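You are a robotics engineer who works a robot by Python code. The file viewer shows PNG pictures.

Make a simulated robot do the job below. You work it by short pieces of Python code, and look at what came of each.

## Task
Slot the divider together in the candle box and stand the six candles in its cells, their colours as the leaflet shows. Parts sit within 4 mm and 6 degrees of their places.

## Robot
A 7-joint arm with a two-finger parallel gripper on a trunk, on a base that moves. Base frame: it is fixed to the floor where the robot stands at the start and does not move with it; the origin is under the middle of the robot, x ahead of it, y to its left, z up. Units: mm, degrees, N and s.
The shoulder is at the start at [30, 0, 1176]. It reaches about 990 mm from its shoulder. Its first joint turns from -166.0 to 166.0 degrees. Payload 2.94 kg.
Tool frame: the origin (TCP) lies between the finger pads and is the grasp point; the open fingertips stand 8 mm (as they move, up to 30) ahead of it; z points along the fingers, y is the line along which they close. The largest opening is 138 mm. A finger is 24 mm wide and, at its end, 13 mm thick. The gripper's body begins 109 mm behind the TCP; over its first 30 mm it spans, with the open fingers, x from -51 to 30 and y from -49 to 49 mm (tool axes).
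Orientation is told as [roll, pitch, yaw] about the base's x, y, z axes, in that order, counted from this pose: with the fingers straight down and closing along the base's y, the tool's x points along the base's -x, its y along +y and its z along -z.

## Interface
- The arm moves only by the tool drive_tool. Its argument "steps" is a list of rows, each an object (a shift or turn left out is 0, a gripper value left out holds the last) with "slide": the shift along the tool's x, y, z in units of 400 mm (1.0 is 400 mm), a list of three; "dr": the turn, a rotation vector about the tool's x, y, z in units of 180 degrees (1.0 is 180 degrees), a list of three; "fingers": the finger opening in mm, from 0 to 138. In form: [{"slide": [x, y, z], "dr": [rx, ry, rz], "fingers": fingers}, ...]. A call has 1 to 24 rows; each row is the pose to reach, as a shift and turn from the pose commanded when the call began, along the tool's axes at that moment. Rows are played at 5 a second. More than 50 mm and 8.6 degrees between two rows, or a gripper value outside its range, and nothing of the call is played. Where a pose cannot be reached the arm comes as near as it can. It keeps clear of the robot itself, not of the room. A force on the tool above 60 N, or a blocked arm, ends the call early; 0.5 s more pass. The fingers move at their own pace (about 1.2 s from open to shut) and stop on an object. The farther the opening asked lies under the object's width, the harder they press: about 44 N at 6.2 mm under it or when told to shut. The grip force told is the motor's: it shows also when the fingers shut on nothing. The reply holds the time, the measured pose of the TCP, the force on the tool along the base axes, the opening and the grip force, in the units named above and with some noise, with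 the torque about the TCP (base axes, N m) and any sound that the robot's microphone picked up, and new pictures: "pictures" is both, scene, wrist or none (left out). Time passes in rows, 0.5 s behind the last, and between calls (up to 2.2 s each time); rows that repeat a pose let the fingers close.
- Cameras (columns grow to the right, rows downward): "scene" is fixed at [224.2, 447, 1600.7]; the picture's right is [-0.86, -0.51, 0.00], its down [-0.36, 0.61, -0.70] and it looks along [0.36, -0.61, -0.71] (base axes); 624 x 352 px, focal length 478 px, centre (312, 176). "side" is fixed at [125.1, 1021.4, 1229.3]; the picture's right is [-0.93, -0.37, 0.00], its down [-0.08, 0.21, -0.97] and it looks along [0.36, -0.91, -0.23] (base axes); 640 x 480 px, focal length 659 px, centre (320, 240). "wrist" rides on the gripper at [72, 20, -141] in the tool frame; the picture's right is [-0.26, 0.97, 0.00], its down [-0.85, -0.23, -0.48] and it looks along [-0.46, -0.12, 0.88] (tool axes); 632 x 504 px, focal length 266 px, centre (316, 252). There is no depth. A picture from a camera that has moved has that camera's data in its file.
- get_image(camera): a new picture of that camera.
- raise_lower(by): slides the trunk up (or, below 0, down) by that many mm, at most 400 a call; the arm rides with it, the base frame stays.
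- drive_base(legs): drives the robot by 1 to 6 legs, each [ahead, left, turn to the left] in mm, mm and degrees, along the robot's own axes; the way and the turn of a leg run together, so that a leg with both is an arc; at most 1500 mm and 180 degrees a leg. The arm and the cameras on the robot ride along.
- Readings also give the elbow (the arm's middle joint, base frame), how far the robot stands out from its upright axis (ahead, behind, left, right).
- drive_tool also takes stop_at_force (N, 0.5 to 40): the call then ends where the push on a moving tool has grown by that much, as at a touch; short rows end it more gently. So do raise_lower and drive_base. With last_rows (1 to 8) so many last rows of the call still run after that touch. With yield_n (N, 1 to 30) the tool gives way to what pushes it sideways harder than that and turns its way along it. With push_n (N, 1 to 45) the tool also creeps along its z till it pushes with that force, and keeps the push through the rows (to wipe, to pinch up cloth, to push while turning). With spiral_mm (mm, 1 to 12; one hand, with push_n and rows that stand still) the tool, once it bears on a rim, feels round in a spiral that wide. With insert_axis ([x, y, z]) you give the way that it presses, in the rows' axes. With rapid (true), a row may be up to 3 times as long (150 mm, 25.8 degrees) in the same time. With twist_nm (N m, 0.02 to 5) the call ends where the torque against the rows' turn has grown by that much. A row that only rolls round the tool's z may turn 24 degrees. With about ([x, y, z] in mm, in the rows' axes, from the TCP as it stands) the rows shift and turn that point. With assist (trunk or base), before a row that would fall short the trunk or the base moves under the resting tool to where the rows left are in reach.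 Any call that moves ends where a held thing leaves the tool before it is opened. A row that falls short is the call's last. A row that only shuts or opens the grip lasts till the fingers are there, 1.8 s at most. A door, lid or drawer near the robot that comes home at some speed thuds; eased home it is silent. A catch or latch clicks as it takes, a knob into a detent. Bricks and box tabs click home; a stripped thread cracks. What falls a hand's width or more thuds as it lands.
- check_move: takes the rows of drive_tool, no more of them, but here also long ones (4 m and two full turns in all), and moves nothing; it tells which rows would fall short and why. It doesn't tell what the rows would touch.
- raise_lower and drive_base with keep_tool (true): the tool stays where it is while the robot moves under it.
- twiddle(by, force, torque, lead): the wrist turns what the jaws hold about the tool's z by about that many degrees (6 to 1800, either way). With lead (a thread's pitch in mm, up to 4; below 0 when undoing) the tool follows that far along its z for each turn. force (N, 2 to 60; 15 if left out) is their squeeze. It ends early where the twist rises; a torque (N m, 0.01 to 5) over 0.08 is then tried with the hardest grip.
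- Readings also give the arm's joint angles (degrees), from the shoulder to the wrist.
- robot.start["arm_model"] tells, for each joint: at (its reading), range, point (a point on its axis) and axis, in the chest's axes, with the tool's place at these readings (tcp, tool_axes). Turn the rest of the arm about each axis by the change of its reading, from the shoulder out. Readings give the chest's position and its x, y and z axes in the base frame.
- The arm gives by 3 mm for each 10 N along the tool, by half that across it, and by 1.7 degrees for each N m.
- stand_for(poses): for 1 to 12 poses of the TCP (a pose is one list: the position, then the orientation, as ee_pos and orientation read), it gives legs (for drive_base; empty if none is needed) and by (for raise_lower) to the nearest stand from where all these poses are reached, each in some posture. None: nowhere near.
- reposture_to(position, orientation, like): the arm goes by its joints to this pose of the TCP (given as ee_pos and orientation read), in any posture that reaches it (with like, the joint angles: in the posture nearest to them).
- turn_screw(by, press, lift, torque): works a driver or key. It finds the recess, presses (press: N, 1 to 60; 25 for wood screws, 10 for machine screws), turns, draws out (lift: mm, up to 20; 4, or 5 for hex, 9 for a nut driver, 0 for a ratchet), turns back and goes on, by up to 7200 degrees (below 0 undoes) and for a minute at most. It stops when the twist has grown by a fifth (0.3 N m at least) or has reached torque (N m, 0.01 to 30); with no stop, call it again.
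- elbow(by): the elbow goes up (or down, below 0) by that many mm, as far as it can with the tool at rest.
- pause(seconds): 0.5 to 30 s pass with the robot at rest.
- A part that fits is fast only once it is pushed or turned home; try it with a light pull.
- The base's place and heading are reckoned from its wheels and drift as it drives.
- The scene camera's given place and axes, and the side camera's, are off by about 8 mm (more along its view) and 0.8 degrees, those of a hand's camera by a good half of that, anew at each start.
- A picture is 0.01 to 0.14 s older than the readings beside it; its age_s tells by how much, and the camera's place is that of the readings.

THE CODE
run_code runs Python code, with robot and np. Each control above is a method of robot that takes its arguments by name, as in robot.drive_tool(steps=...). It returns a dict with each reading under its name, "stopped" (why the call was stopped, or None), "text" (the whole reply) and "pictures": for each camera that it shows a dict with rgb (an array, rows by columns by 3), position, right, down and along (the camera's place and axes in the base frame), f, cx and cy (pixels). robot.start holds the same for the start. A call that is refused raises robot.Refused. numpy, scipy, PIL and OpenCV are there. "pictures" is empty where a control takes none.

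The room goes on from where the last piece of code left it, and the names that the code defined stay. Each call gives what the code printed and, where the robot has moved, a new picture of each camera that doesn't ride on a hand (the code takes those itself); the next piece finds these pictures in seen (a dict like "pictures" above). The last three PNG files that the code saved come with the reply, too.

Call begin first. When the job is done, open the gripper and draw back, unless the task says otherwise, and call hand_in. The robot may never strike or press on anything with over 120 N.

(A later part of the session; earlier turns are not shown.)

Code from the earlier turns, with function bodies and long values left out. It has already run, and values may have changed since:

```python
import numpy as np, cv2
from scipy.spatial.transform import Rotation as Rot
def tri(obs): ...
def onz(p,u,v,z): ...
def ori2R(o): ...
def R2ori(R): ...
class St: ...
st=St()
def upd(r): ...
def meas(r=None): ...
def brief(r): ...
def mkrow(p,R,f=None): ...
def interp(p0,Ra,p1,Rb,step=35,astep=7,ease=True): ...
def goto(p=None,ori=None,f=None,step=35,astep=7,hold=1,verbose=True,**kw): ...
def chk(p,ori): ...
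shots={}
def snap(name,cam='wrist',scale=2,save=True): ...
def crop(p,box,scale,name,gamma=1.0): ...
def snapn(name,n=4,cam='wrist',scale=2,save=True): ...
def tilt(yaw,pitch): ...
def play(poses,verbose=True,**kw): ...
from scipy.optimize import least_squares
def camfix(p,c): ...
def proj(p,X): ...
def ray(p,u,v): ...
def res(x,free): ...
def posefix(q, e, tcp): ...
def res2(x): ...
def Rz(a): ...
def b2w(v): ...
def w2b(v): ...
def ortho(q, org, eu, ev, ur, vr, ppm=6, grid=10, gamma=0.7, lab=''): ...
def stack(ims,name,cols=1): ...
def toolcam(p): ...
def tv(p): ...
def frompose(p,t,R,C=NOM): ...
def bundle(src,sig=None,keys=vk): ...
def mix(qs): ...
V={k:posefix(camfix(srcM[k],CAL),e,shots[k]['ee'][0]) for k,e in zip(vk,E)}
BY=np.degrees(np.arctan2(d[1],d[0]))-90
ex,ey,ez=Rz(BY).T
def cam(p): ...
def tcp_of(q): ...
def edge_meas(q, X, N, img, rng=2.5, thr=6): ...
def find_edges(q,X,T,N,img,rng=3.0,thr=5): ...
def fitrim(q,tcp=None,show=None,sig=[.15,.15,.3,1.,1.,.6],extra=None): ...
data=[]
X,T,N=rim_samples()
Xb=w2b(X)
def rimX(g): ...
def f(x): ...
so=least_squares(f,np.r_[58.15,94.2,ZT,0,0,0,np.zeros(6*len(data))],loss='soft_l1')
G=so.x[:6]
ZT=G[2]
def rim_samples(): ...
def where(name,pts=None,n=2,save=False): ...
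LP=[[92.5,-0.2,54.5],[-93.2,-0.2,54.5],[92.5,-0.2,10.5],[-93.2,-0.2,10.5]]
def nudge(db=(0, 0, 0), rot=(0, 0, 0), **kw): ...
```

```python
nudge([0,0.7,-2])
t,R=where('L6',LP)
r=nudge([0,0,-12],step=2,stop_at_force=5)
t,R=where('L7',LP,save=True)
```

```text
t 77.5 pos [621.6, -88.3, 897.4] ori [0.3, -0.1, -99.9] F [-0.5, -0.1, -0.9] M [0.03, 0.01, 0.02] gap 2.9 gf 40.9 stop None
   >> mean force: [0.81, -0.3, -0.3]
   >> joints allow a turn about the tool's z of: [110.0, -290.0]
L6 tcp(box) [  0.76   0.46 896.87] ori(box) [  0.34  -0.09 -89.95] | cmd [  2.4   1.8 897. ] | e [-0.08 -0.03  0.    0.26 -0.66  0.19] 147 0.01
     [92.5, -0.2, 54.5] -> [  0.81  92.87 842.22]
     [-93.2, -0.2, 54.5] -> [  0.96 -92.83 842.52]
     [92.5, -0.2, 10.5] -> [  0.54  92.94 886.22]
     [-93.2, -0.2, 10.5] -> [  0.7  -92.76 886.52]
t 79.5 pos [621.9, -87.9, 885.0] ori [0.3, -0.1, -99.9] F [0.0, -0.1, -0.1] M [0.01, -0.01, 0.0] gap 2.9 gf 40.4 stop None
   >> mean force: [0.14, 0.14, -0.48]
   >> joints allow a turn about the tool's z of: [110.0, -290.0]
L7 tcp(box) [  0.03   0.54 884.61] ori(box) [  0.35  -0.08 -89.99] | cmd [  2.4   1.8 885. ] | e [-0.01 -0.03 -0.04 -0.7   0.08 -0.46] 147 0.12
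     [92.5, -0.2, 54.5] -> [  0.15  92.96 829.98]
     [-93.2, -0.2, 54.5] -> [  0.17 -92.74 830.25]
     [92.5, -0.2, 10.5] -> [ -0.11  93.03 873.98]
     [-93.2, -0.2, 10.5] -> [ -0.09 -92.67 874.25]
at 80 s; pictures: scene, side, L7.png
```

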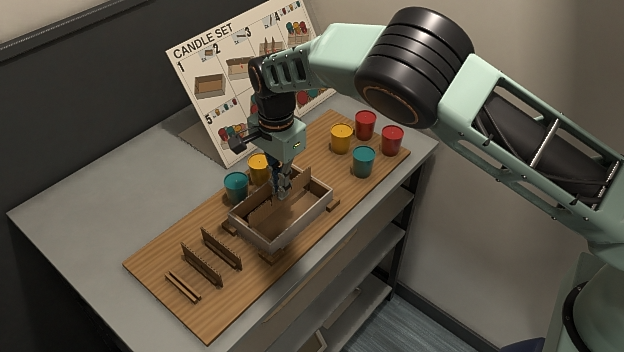

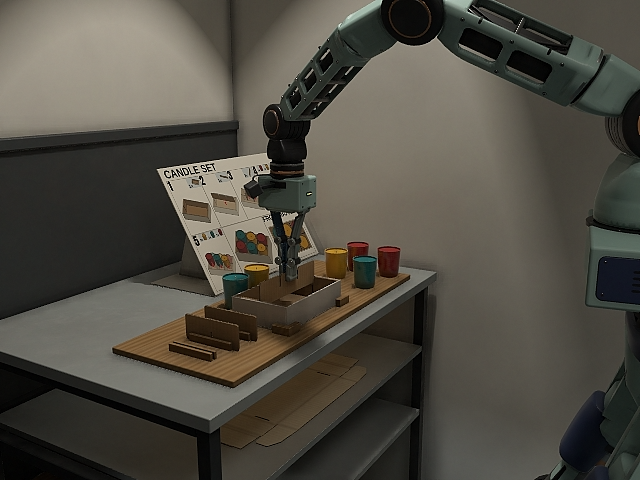

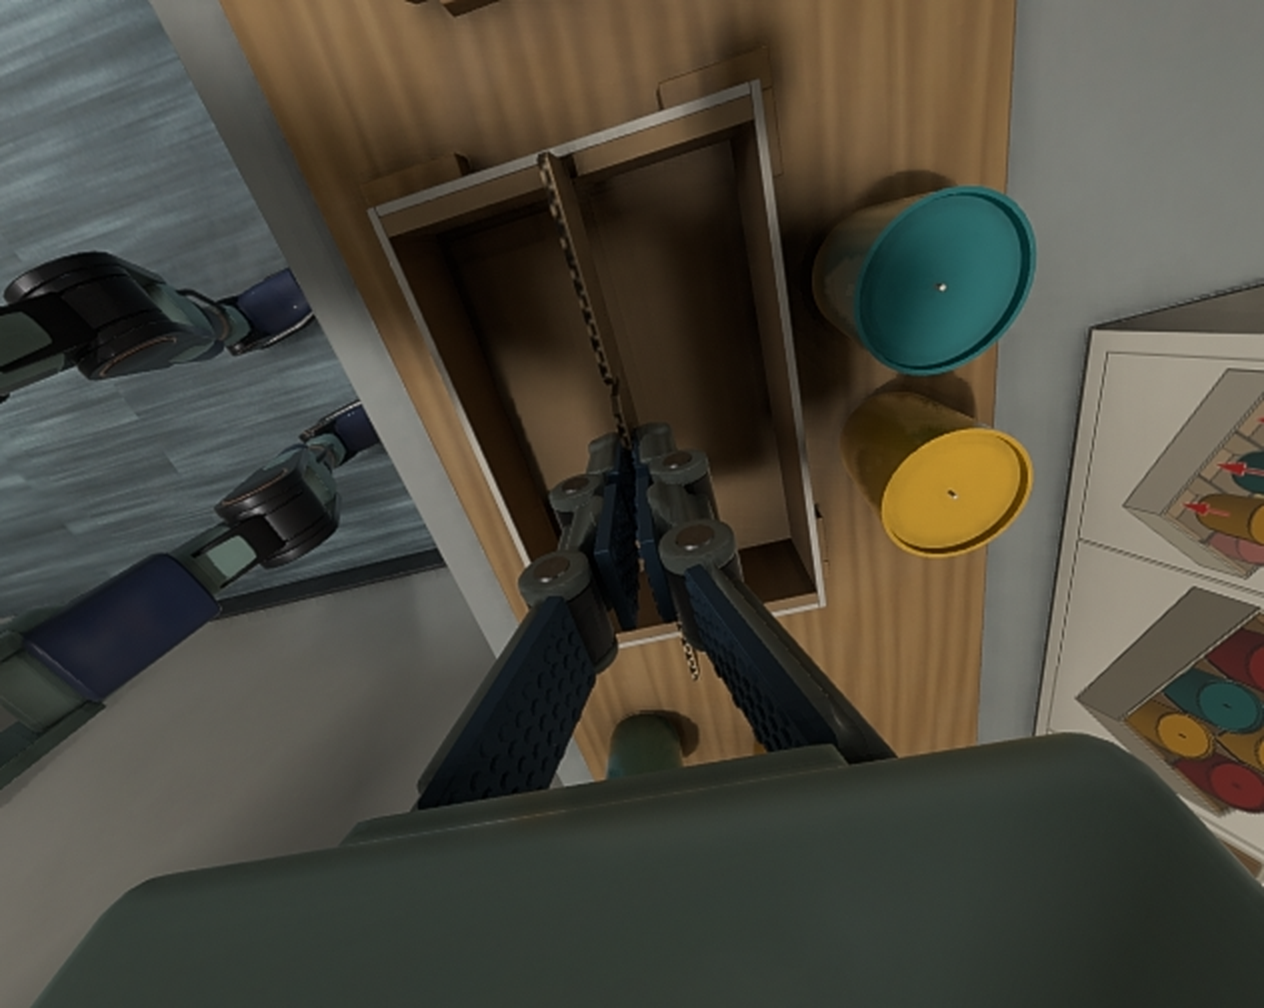

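```python
r=nudge([0,0,-28],step=3,stop_at_force=6)
t,R=where('L8',LP)
if not r['stopped']:
    r=nudge([0,0,-9],step=0.8,stop_at_force=4)
    t,R=where('L9',LP,save=True)
```

```text
t 82.3 pos [622.5, -87.7, 855.8] ori [0.3, -0.1, -99.9] F [-0.1, 0.5, -0.5] M [-0.02, 0.02, 0.0] gap 2.9 gf 40.6 stop None
   >> mean force: [-0.28, 0.24, -0.4]
   >> joints allow a turn about the tool's z of: [110.0, -290.0]
L8 tcp(box) [ -0.12   0.52 856.05] ori(box) [  0.4   -0.09 -89.99] | cmd [  2.4   1.8 857. ] | e [-0.05 -0.09 -0.01 -0.98 -0.24  0.2 ] 150 0.03
     [92.5, -0.2, 54.5] -> [  0.05  92.94 801.4 ]
     [-93.2, -0.2, 54.5] -> [  0.07 -92.76 801.7 ]
     [92.5, -0.2, 10.5] -> [ -0.26  93.01 845.4 ]
     [-93.2, -0.2, 10.5] -> [ -0.24 -92.69 845.7 ]
t 85.4 pos [622.7, -88.3, 850.5] ori [0.0, -0.2, -99.8] F [0.1, -0.5, 0.4] M [-0.02, 0.03, -0.04] gap 2.9 gf 40.5 stop stopped in row 13: the force on the tool changed by as much as was asked; the commanded pose now lies on the row's line, as far along as the tool got
   >> joints allow a turn about the tool's z of: [110.0, -290.0]
   >> stopped in row 13: the force on the tool changed by as much as was asked; the commanded pose now lies on the row's line, as far along as the tool got
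L9 tcp(box) [  0.18   0.59 850.8 ] ori(box) [  0.06  -0.23 -90.03] | cmd [  1.41   1.11 850.5 ] | e [-0.06 -0.04 -0.12 -0.91 -0.1   0.22] 150 0.02
     [92.5, -0.2, 54.5] -> [  0.08  92.88 795.93]
     [-93.2, -0.2, 54.5] -> [ -0.01 -92.82 796.67]
     [92.5, -0.2, 10.5] -> [  0.03  93.05 839.93]
     [-93.2, -0.2, 10.5] -> [ -0.05 -92.65 840.67]
at 85 s; pictures: scene, side, L9.png
```

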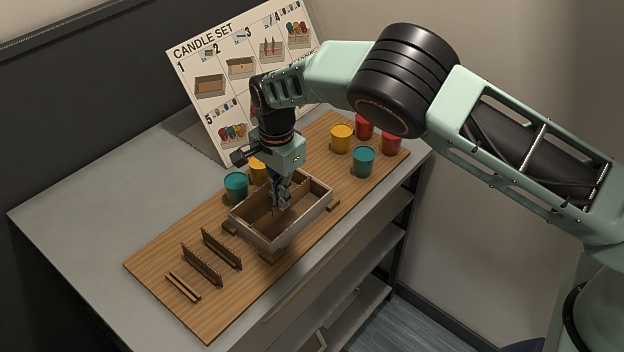

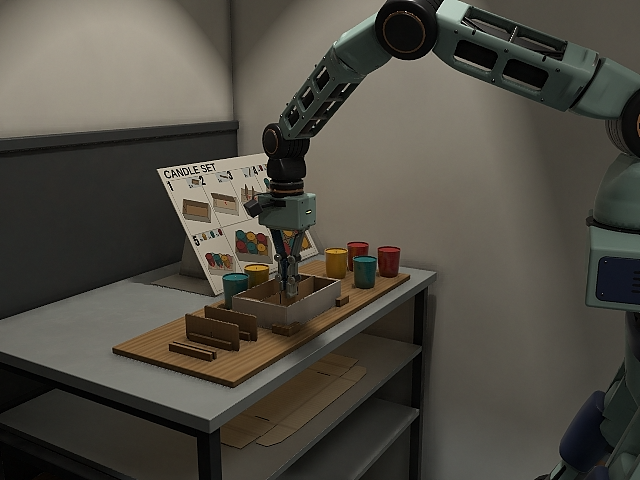

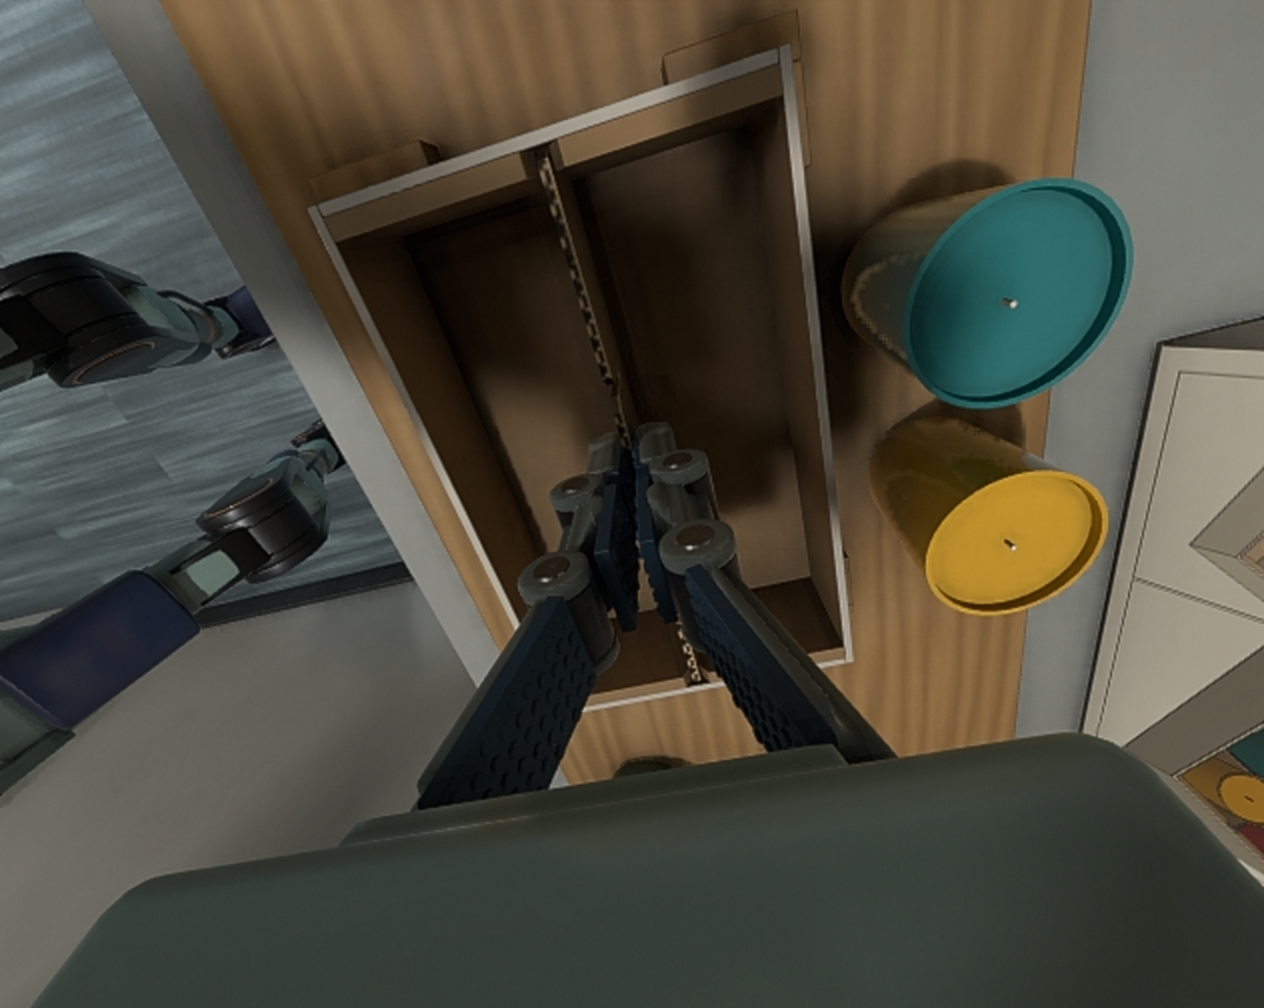

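```python
def play(poses,verbose=True,**kw):
    rows=[mkrow(*q) for q in poses]
    p0=st.cp.copy()
    r=upd(robot.drive_tool(steps=rows,**kw))
    short='out of reach' in r['text'] or 'short by' in r['text']
    if short and not r['stopped']: r['stopped']='short'
    if r['stopped']:
        d=np.array(poses[-1][0],float)-p0
        if "row's line" in r['stopped'] and np.linalg.norm(d)>1e-6 and np.allclose(poses[-1][1],st.cR,atol=1e-4):
            d/=np.linalg.norm(d);st.cp=p0+d*((meas(r)[0]-p0)@d)
        else: st.cp,st.cR=meas(r)
    else:
        st.cp=np.array(poses[-1][0],float);st.cR=poses[-1][1]
    for q in poses:
        if q[2] is not None: st.f=q[2]
    if verbose or r['stopped']: brief(r)
    return r
st.cp=b2w([2.4,1.8,850.5]);st.cR=ori2R([0,0,BY-90])
goto(f=22,hold=5)
r=nudge([0,0,35],step=7,stop_at_force=5)
if not r['stopped']:
    nudge([0,0,25])
    t,R=where('L10',save=True)
    stack([ortho(V['L10'],b2w([0,0,840]),-ey,ex,(-105,105),(-70,70),ppm=6)],'o1')
```

```text
t 87.0 pos [622.7, -88.3, 850.6] ori [0.0, -0.2, -99.8] F [0.5, 0.7, -0.2] M [0.01, -0.01, -0.03] gap 21.9 gf 0.1 stop None
   >> mean force: [0.02, -0.32, 0.38]
   >> joints allow a turn about the tool's z of: [110.0, -290.0]
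t 89.0 pos [621.9, -88.2, 885.9] ori [0.1, -0.2, -99.8] F [0.5, 0.2, 0.2] M [0.03, -0.01, 0.03] gap 21.9 gf 0.5 stop None
   >> mean force: [0.09, 0.24, 0.24]
   >> joints allow a turn about the tool's z of: [110.0, -290.0]
t 89.9 pos [622.4, -88.4, 910.9] ori [0.0, 0.2, -99.9] F [0.5, 0.2, 0.6] M [0.0, 0.02, -0.02] gap 21.9 gf 0.0 stop None
   >> mean force: [-0.06, 0.14, 0.09]
   >> joints allow a turn about the tool's z of: [110.0, -290.0]
L10 tcp(box) [  0.45   0.45 910.93] ori(box) [ -0.01   0.2  -90.08] | cmd [  2.4   1.8 910.5] | e [-0.01 -0.01 -0.11 -0.84 -0.31  0.17] 140 0.01
at 90 s; pictures: scene, side, L10.png, o1.png
```

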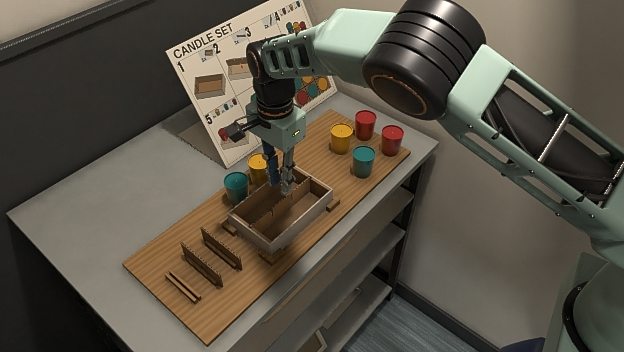

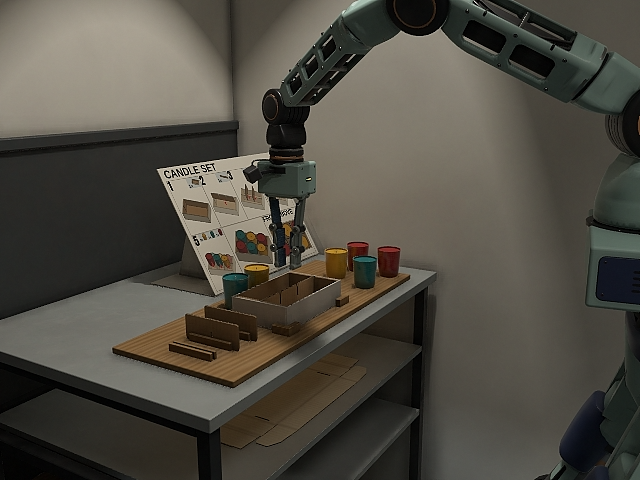

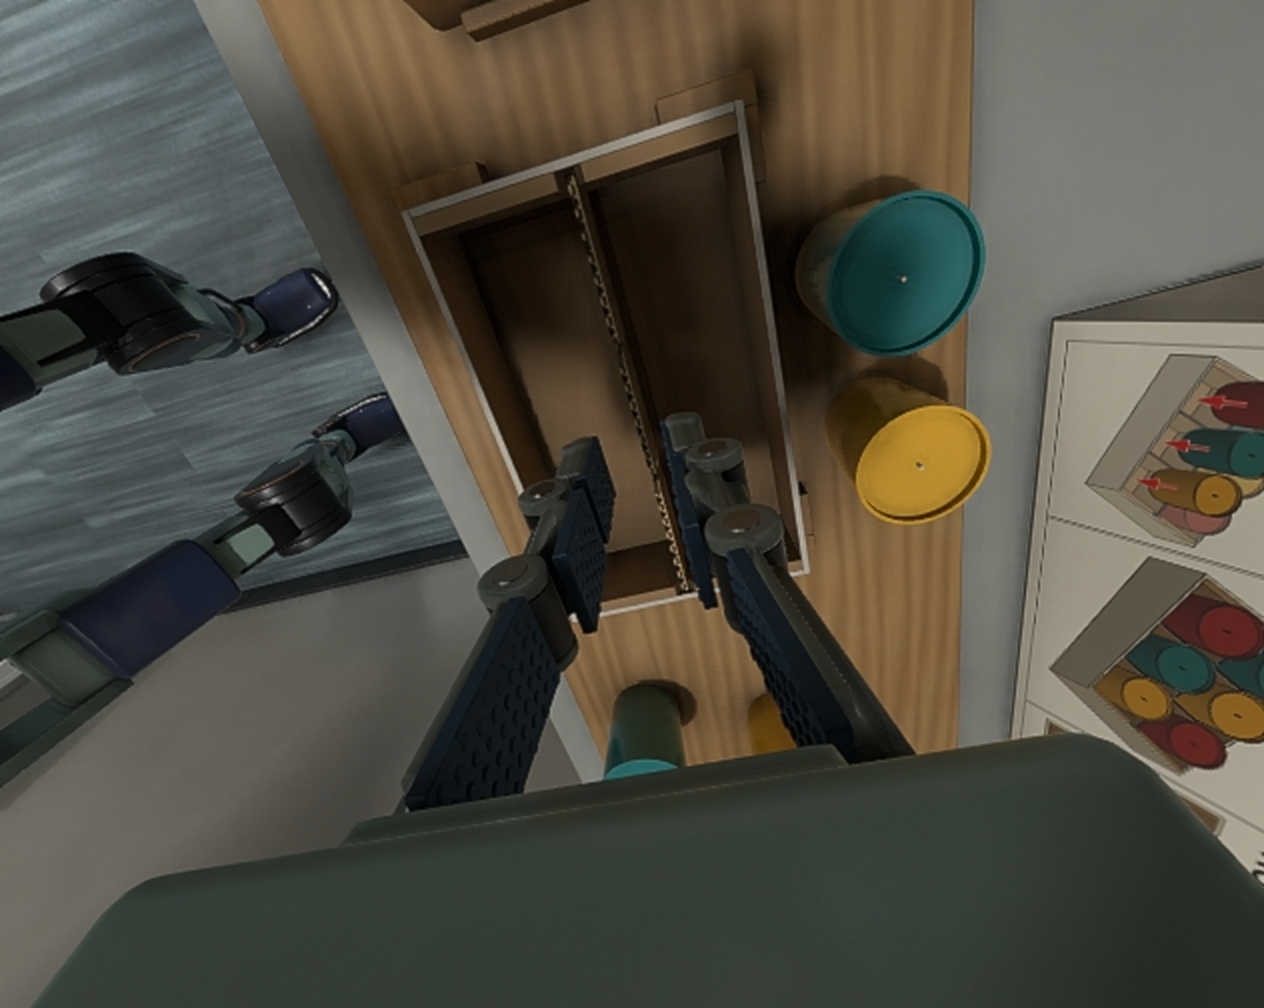

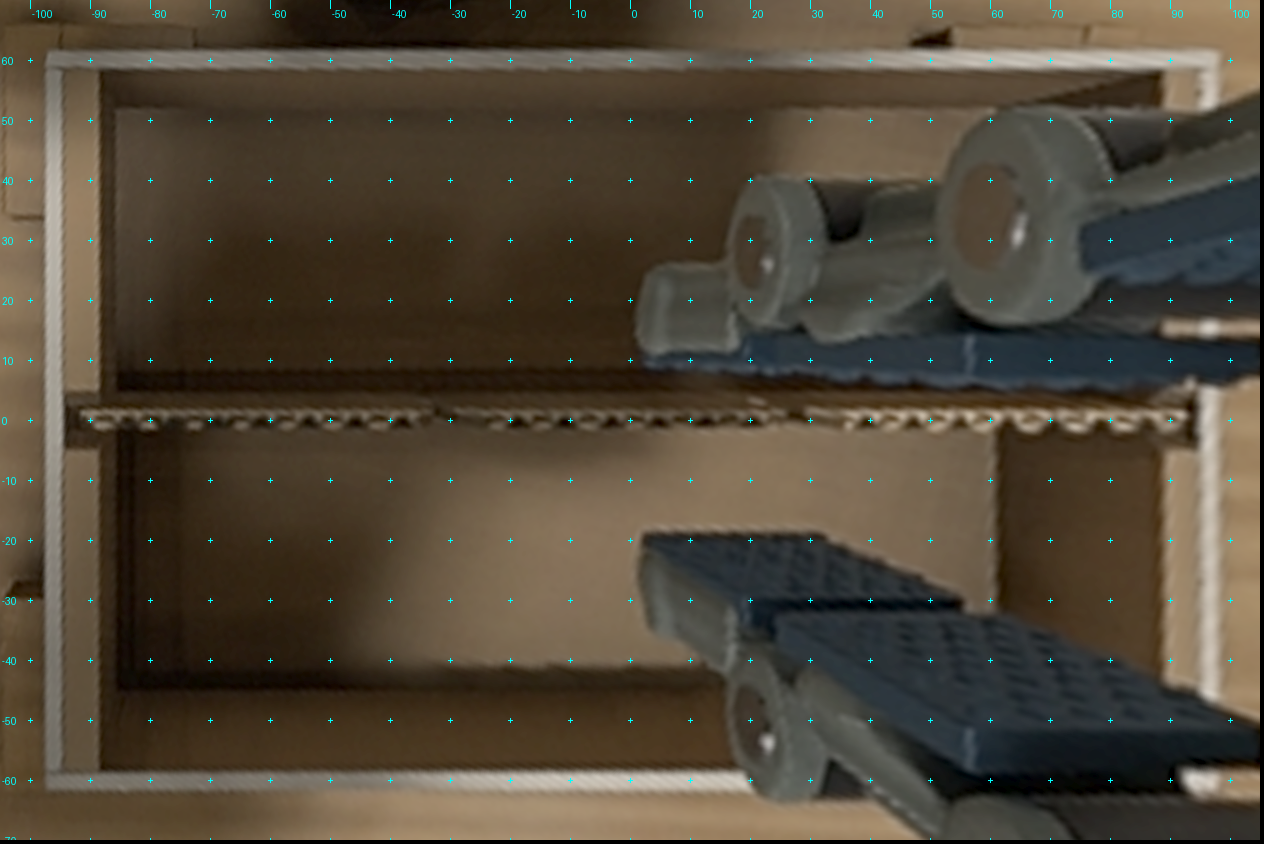

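```python
goto(b2w([-15,0,925]),[0,0,BY],f=90,hold=3)
t,R=where('S0')
im1=ortho(V['S0'],b2w([-1.5,0,0]),-ey,ez,(-100,100),(790,850),ppm=7)
goto(b2w([40.2,155,925]),[0,0,BY],f=22,verbose=False,hold=0)
goto(b2w([40.2,155,880]),[0,0,BY],step=15,hold=3)
t,R=where('S1',save=True)
stack([im1],'o1')
stack([ortho(V['S1'],b2w([0,0,837]),-ey,ex,(-220,-80),(-70,90),ppm=5)],'o2')
```

```text
t 93.4 pos [605.3, -87.9, 925.0] ori [0.0, -0.2, -9.9] F [-0.1, 0.2, 0.9] M [0.03, -0.01, 0.01] gap 90.5 gf 0.1 stop None
   >> mean force: [0.25, 0.15, -0.07]
   >> joints allow a turn about the tool's z of: [210.0, -210.0]
S0 tcp(box) [-16.95  -0.75 924.97] ori(box) [ 0.07 -0.21 -0.15] | cmd [-15.   0. 925.] | e [ 0.07  0.   -0.08 -0.39  1.07  0.62] 145 0.12
t 96.5 pos [685.4, 55.7, 879.3] ori [0.0, -0.1, -9.9] F [0.9, 0.3, 0.3] M [0.01, 0.0, 0.0] gap 21.4 gf 0.1 stop None
   >> mean force: [0.1, 0.17, -0.25]
   >> joints allow a turn about the tool's z of: [180.0, -200.0]
S1 tcp(box) [ 38.45 153.69 879.95] ori(box) [ 0.05 -0.13 -0.25] | cmd [ 40.2 155.  880. ] | e [ 0.03 -0.02 -0.21  0.14  0.24  0.43] 147 0.0
at 97 s; pictures: scene, side, S1.png, o1.png, o2.png
```

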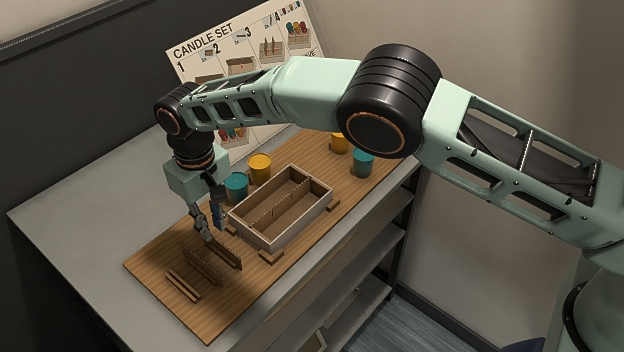

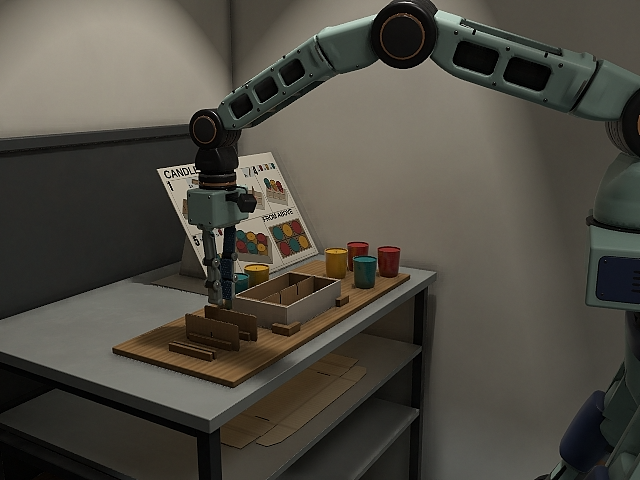

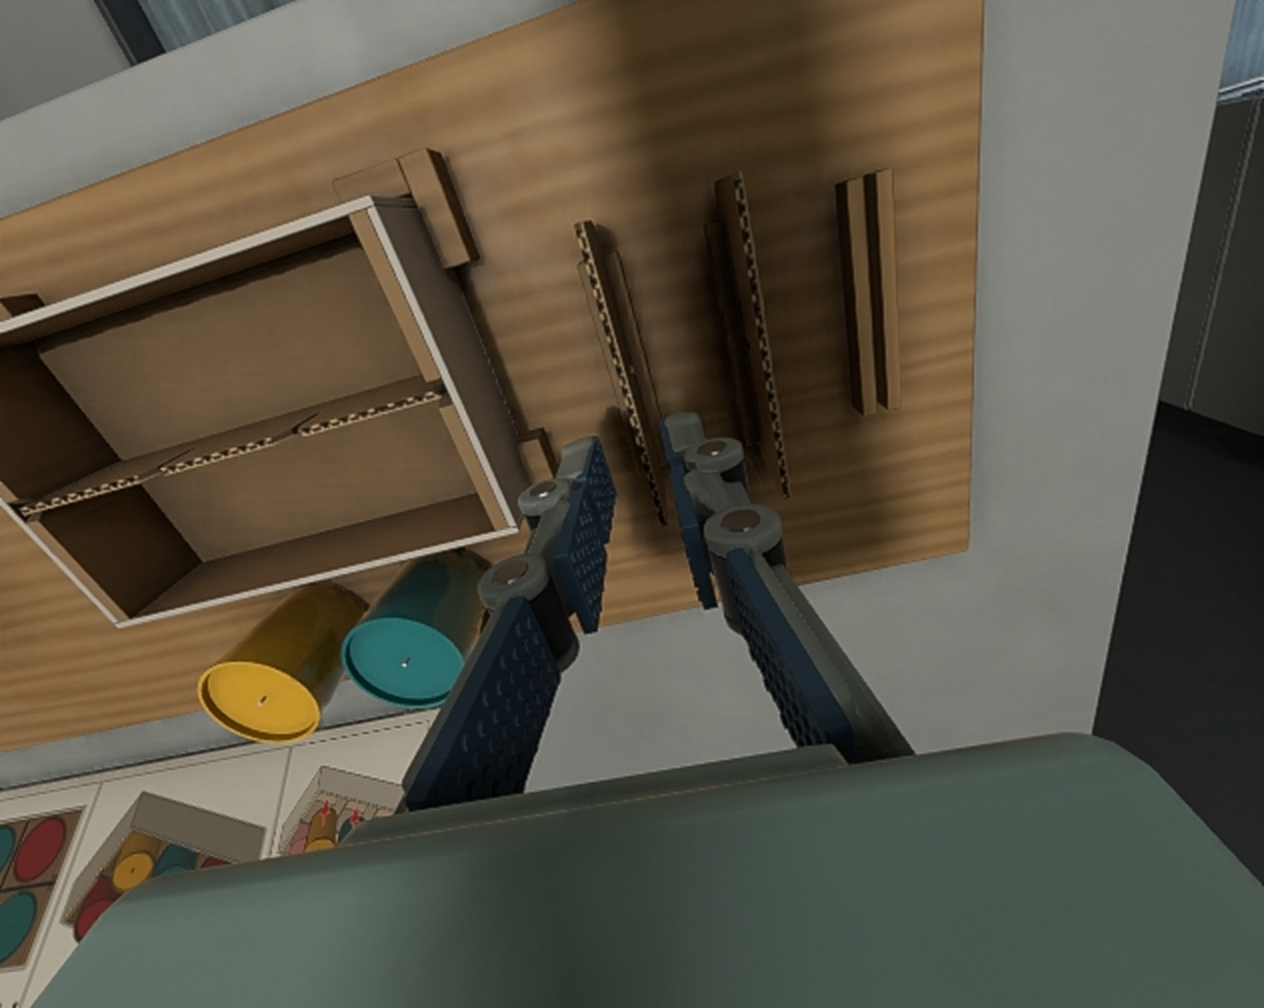

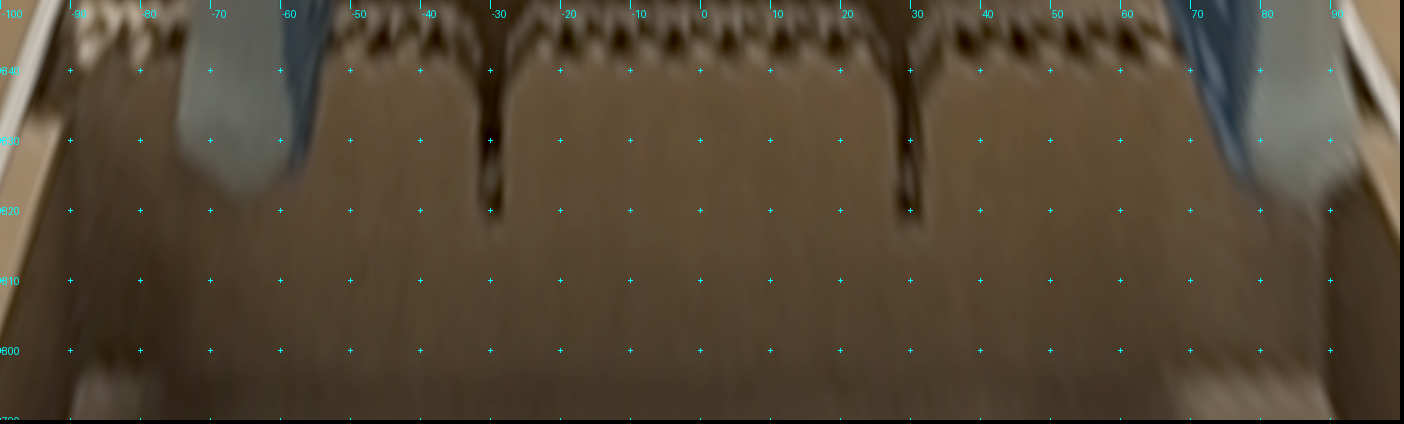

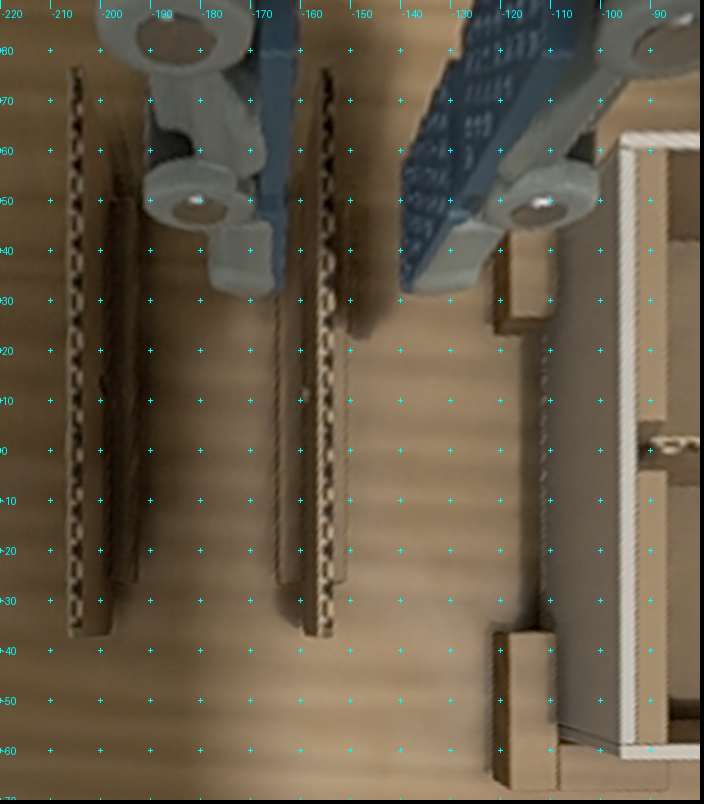

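```python
r=nudge([1.5,1.2,0],[0,0,0.2])
r=nudge([0,0,-32],step=8,stop_at_force=6)
t,R=where('S2')
e=np.array([40,154.8])-w2b(t)[:2];print(e)
if abs(e[1])>0.5: 
    nudge([0,e[1],0]);t,R=where('S2b')
goto(f=8,hold=3);r=goto(f=0,hold=5)
t,R=where('S3')
if 1<r['finger_gap']<5:
    r=nudge([0,0,20],step=4,stop_at_force=12)
    if not r['stopped']: nudge([0,0,70],step=20)
p=snapn('S4',n=2,save=False)
stack([ortho(tv(shots[k]),[0,0,10.7],[0,-1,0],[-1,0,0],(-30,30),(-90,50),ppm=6) for k in('S3','S4')],'o1',2)
crop(p,(200,20,460,400),3,'o2',0.7)
```

```text
t 97.2 pos [688.5, 56.1, 881.2] ori [0.0, -0.1, -10.0] F [0.1, -0.5, 0.0] M [0.02, 0.03, -0.02] gap 21.4 gf 0.1 stop None
   >> mean force: [-0.08, -0.07, 0.21]
   >> joints allow a turn about the tool's z of: [180.0, -200.0]
t 99.1 pos [688.2, 57.1, 849.4] ori [0.0, -0.1, -10.0] F [0.1, 0.5, 1.1] M [-0.01, -0.03, -0.01] gap 21.3 gf 0.1 stop None
   >> mean force: [0.02, 0.37, 0.34]
   >> joints allow a turn about the tool's z of: [180.0, -200.0]
S2 tcp(box) [ 40.26 155.87 848.34] ori(box) [ 0.08 -0.11 -0.26] | cmd [ 41.7 156.2 848. ] | e [ 0.1  -0.01 -0.1  -0.15  0.55 -0.53] 120 0.0
[-0.26 -1.07]
t 99.8 pos [686.9, 55.6, 848.9] ori [0.0, -0.1, -9.9] F [0.5, 0.0, 0.2] M [0.02, 0.01, 0.01] gap 21.3 gf 0.1 stop None
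   >> mean force: [-0.3, -0.28, 0.2]
   >> joints allow a turn about the tool's z of: [180.0, -200.0]
S2b tcp(box) [ 40.11 154.41 848.26] ori(box) [ 0.08 -0.11 -0.26] | cmd [ 41.7  155.13 848.  ] | e [ 0.05 -0.02 -0.15  0.17  0.59  0.02] 121 0.0
t 101.0 pos [686.9, 55.6, 848.9] ori [0.0, -0.1, -9.5] F [0.2, -0.2, -0.5] M [0.01, -0.03, 0.03] gap 8.9 gf 0.0 stop None
   >> mean force: [0.1, 0.28, -0.04]
   >> joints allow a turn about the tool's z of: [180.0, -200.0]
t 102.8 pos [686.9, 55.7, 848.9] ori [0.1, -0.1, -9.6] F [0.1, 0.0, -0.2] M [0.01, -0.03, -0.01] gap 3.1 gf 40.5 stop None
   >> mean force: [-0.09, 0.14, -0.04]
   >> joints allow a turn about the tool's z of: [180.0, -200.0]
S3 tcp(box) [ 40.12 154.52 848.25] ori(box) [ 0.1  -0.11  0.21] | cmd [ 41.7  155.13 848.  ] | e [ 0.04 -0.02 -0.07 -0.15  0.4   0.07] 120 0.0
t 104.6 pos [687.4, 55.9, 868.3] ori [0.0, -0.1, -9.5] F [-0.2, -0.2, 0.3] M [-0.05, -0.04, 0.0] gap 3.1 gf 40.8 stop None
   >> mean force: [-0.25, 0.03, 0.19]
   >> joints allow a turn about the tool's z of: [180.0, -200.0]
t 106.1 pos [687.7, 57.2, 938.0] ori [0.0, -0.1, -9.5] F [-0.1, -0.1, -0.1] M [-0.04, 0.04, -0.02] gap 3.1 gf 41.2 stop None
   >> mean force: [-0.11, 0.32, 0.5]
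   >> joints allow a turn about the tool's z of: [180.0, -200.0]
at 106 s; pictures: scene, side, o1.png, o2.png
```

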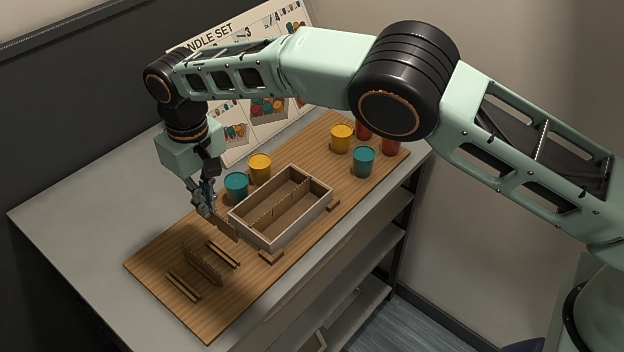

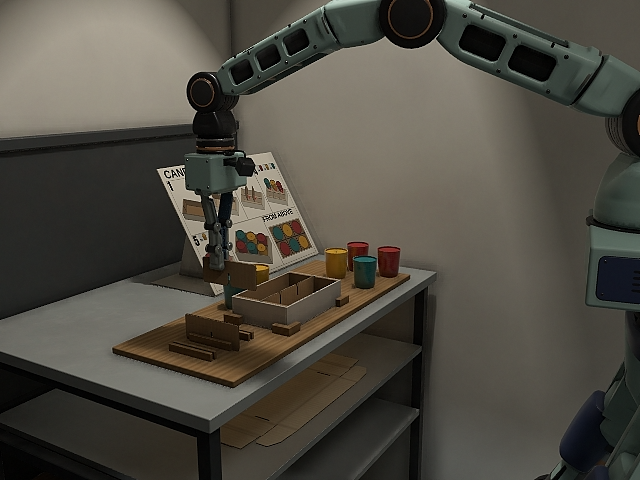

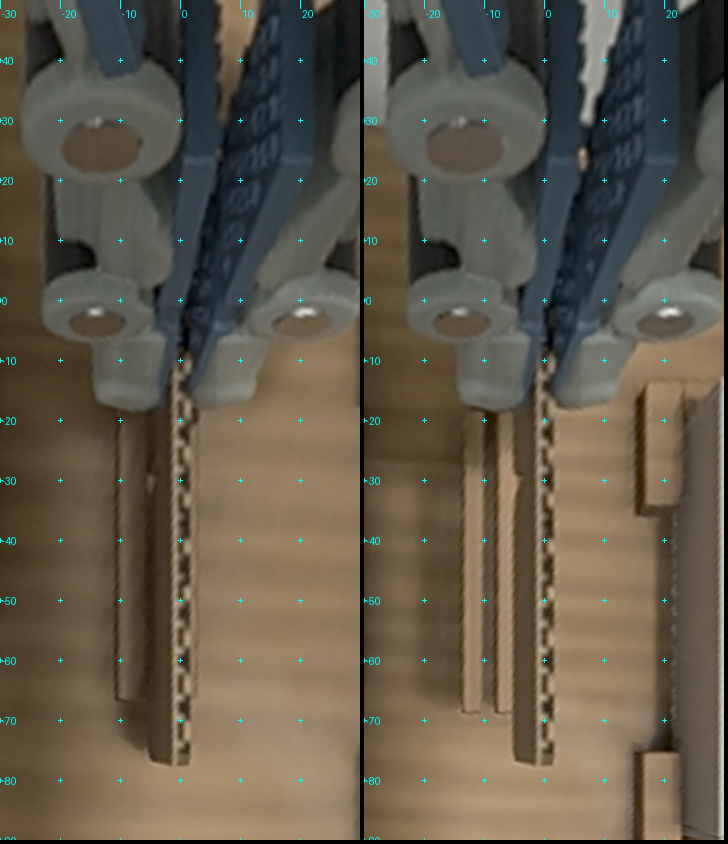

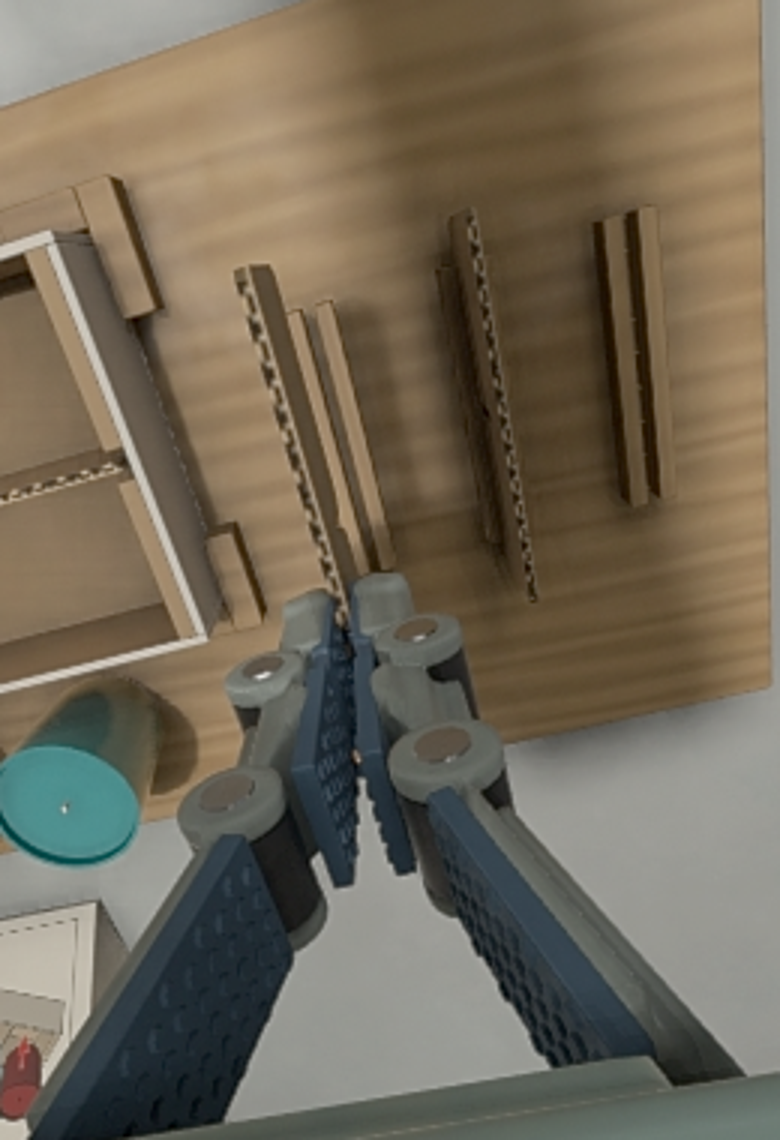

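```python
SP=[[77.5,-0.3,55],[20.4,-0.3,55],[-36.7,-0.3,55]]
cnt=[0]
def servo(pt,target,yaw=0,tol=0.5,it=3,pts=None,tag='v'):
    # bring tool point pt over target (box xy)
    for i in range(it+1):
        cnt[0]+=1
        t,R=where('%s%d'%(tag,cnt[0]),pts)
        e=np.array(target)-w2b(t+R@np.array(pt,float))[:2]
        rv=Rot.from_matrix(Rz(-BY)@ori2R([0,0,BY+yaw])@R.T@Rz(BY)).as_rotvec(degrees=True)
        print('   err',e,rv)
        if (np.abs(e).max()<tol and np.abs(rv).max()<0.4) or i==it: break
        rv=np.where(abs(rv)>0.3,rv*0.7,0)
        nudge([e[0]*0.8,e[1]*0.8,0],rv,verbose=False,hold=3)
    return t,R
goto(b2w([21.9,-29,938]),[0,0,BY],verbose=False)
goto(b2w([21.9,-29,901]),[0,0,BY],step=10,hold=3)
t,R=servo(SP[1],[0,-29.7],pts=SP)
snap('v')
```

```text
t 109.6 pos [636.3, -121.7, 901.2] ori [0.3, -0.3, -10.0] F [-0.7, 0.0, 0.7] M [0.03, 0.0, 0.02] gap 3.1 gf 41.1 stop None
   >> mean force: [0.11, -0.05, -0.26]
   >> joints allow a turn about the tool's z of: [200.0, -200.0]
v1 tcp(box) [ 19.9  -29.68 900.84] ori(box) [ 0.24 -0.14 -0.23] | cmd [ 21.9 -29.  901. ] | e [-0.02  0.07 -0.11 -0.04  0.39 -0.17] 155 0.01
     [77.5, -0.3, 55] -> [-57.47 -29.44 845.65]
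     [20.4, -0.3, 55] -> [ -0.37 -29.66 845.79]
     [-36.7, -0.3, 55] -> [ 56.73 -29.89 845.93]
   err [ 0.37 -0.04] [-0.24  0.14  0.23]
at 110 s; pictures: scene, side, v.png
```

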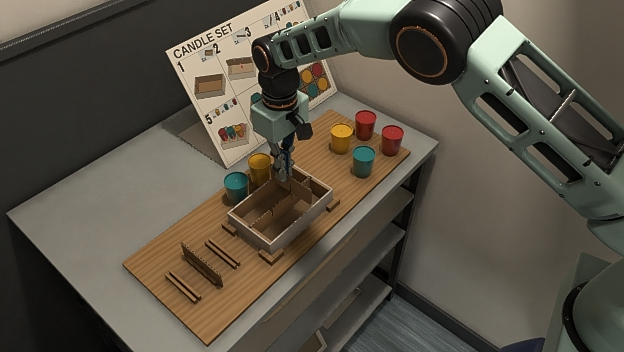

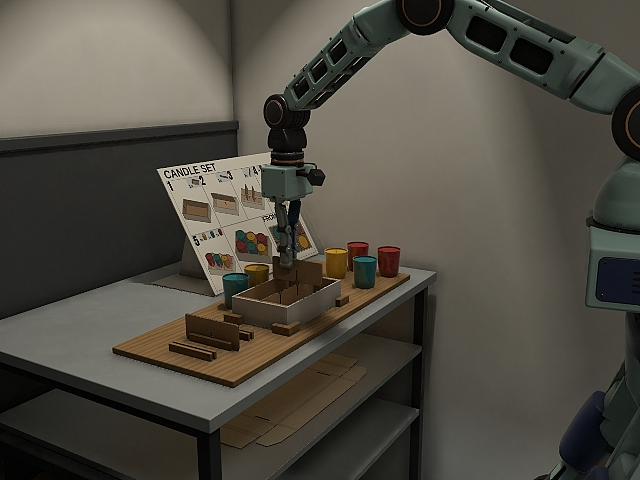

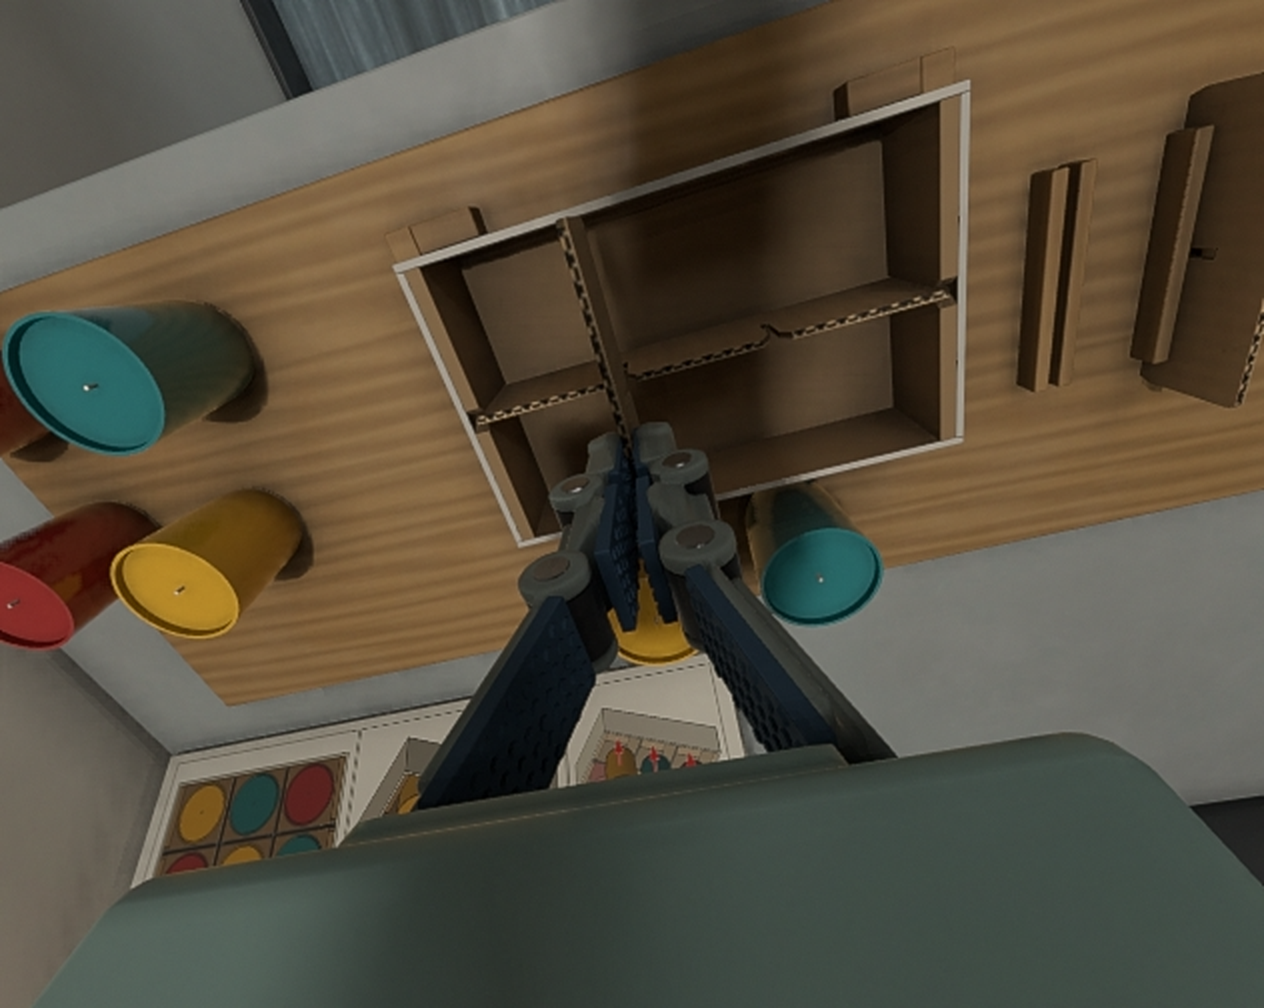

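```python
def lower_stage(dz,step,F,pts,tag):
    r=nudge([0,0,-dz],step=step,stop_at_force=F)
    cnt[0]+=1
    t,R=where('%s%d'%(tag,cnt[0]),pts)
    return r,t,R
nudge([0.3,0,0],verbose=False)
for dz,stp in((16,2),(16,2),(13,2),(9,0.8)):
    r,t,R=lower_stage(dz,stp,4,SP,'v')
    if r['stopped']: break
snap('v')
```

```text
t 112.7 pos [638.4, -121.2, 884.0] ori [0.3, -0.3, -10.0] F [0.0, 1.0, 0.0] M [0.0, -0.02, -0.04] gap 3.1 gf 40.5 stop None
   >> mean force: [0.1, -0.3, -0.23]
   >> joints allow a turn about the tool's z of: [200.0, -200.0]
v2 tcp(box) [ 20.33 -29.71 885.04] ori(box) [ 0.19 -0.15 -0.23] | cmd [ 22.2 -29.  885. ] | e [-0.02  0.05 -0.08 -1.45  0.02  0.57] 156 0.01
     [77.5, -0.3, 55] -> [-57.03 -29.51 829.84]
     [20.4, -0.3, 55] -> [  0.07 -29.74 829.99]
     [-36.7, -0.3, 55] -> [ 57.17 -29.97 830.14]
t 115.1 pos [636.5, -121.3, 868.8] ori [0.3, -0.3, -10.0] F [0.8, -0.8, 0.6] M [0.01, 0.0, -0.01] gap 3.1 gf 40.4 stop None
   >> mean force: [0.1, -0.08, 0.19]
   >> joints allow a turn about the tool's z of: [200.0, -200.0]
v3 tcp(box) [ 20.52 -29.49 868.96] ori(box) [ 0.21 -0.15 -0.23] | cmd [ 22.2 -29.  869. ] | e [-0.03  0.06 -0.06  0.35  0.36  0.79] 151 0.02
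     [77.5, -0.3, 55] -> [-56.83 -29.28 813.76]
     [20.4, -0.3, 55] -> [  0.27 -29.51 813.91]
     [-36.7, -0.3, 55] -> [ 57.37 -29.74 814.06]
t 117.3 pos [636.6, -121.7, 855.8] ori [0.3, -0.3, -10.0] F [-0.7, -0.7, -0.4] M [-0.02, -0.01, 0.05] gap 3.1 gf 41.2 stop None
   >> mean force: [-0.15, -0.29, 0.16]
   >> joints allow a turn about the tool's z of: [200.0, -200.0]
v4 tcp(box) [ 20.15 -29.82 856.31] ori(box) [ 0.2  -0.12 -0.23] | cmd [ 22.2 -29.  856. ] | e [-0.05  0.08 -0.12 -0.41 -0.08  0.78] 152 0.02
     [77.5, -0.3, 55] -> [-57.24 -29.63 801.15]
     [20.4, -0.3, 55] -> [ -0.14 -29.86 801.27]
     [-36.7, -0.3, 55] -> [ 56.96 -30.08 801.39]
t 120.1 pos [636.7, -122.4, 850.9] ori [0.3, -0.3, -10.0] F [0.6, 0.4, -0.2] M [-0.01, 0.01, 0.02] gap 3.1 gf 41.0 stop stopped in row 11: the force on the tool changed by as much as was asked; the commanded pose now lies on the row's line, as far along as the tool got
   >> joints allow a turn about the tool's z of: [200.0, -200.0]
   >> stopped in row 11: the force on the tool changed by as much as was asked; the commanded pose now lies on the row's line, as far along as the tool got
v5 tcp(box) [ 20.   -29.72 851.17] ori(box) [ 0.23 -0.15 -0.23] | cmd [ 22.2 -29.  850.9] | e [-0.02  0.04 -0.13 -0.43  0.71  0.04] 153 0.01
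     [77.5, -0.3, 55] -> [-57.36 -29.49 795.97]
     [20.4, -0.3, 55] -> [ -0.26 -29.72 796.12]
     [-36.7, -0.3, 55] -> [ 56.84 -29.95 796.27]
at 120 s; pictures: scene, side, v.png
```

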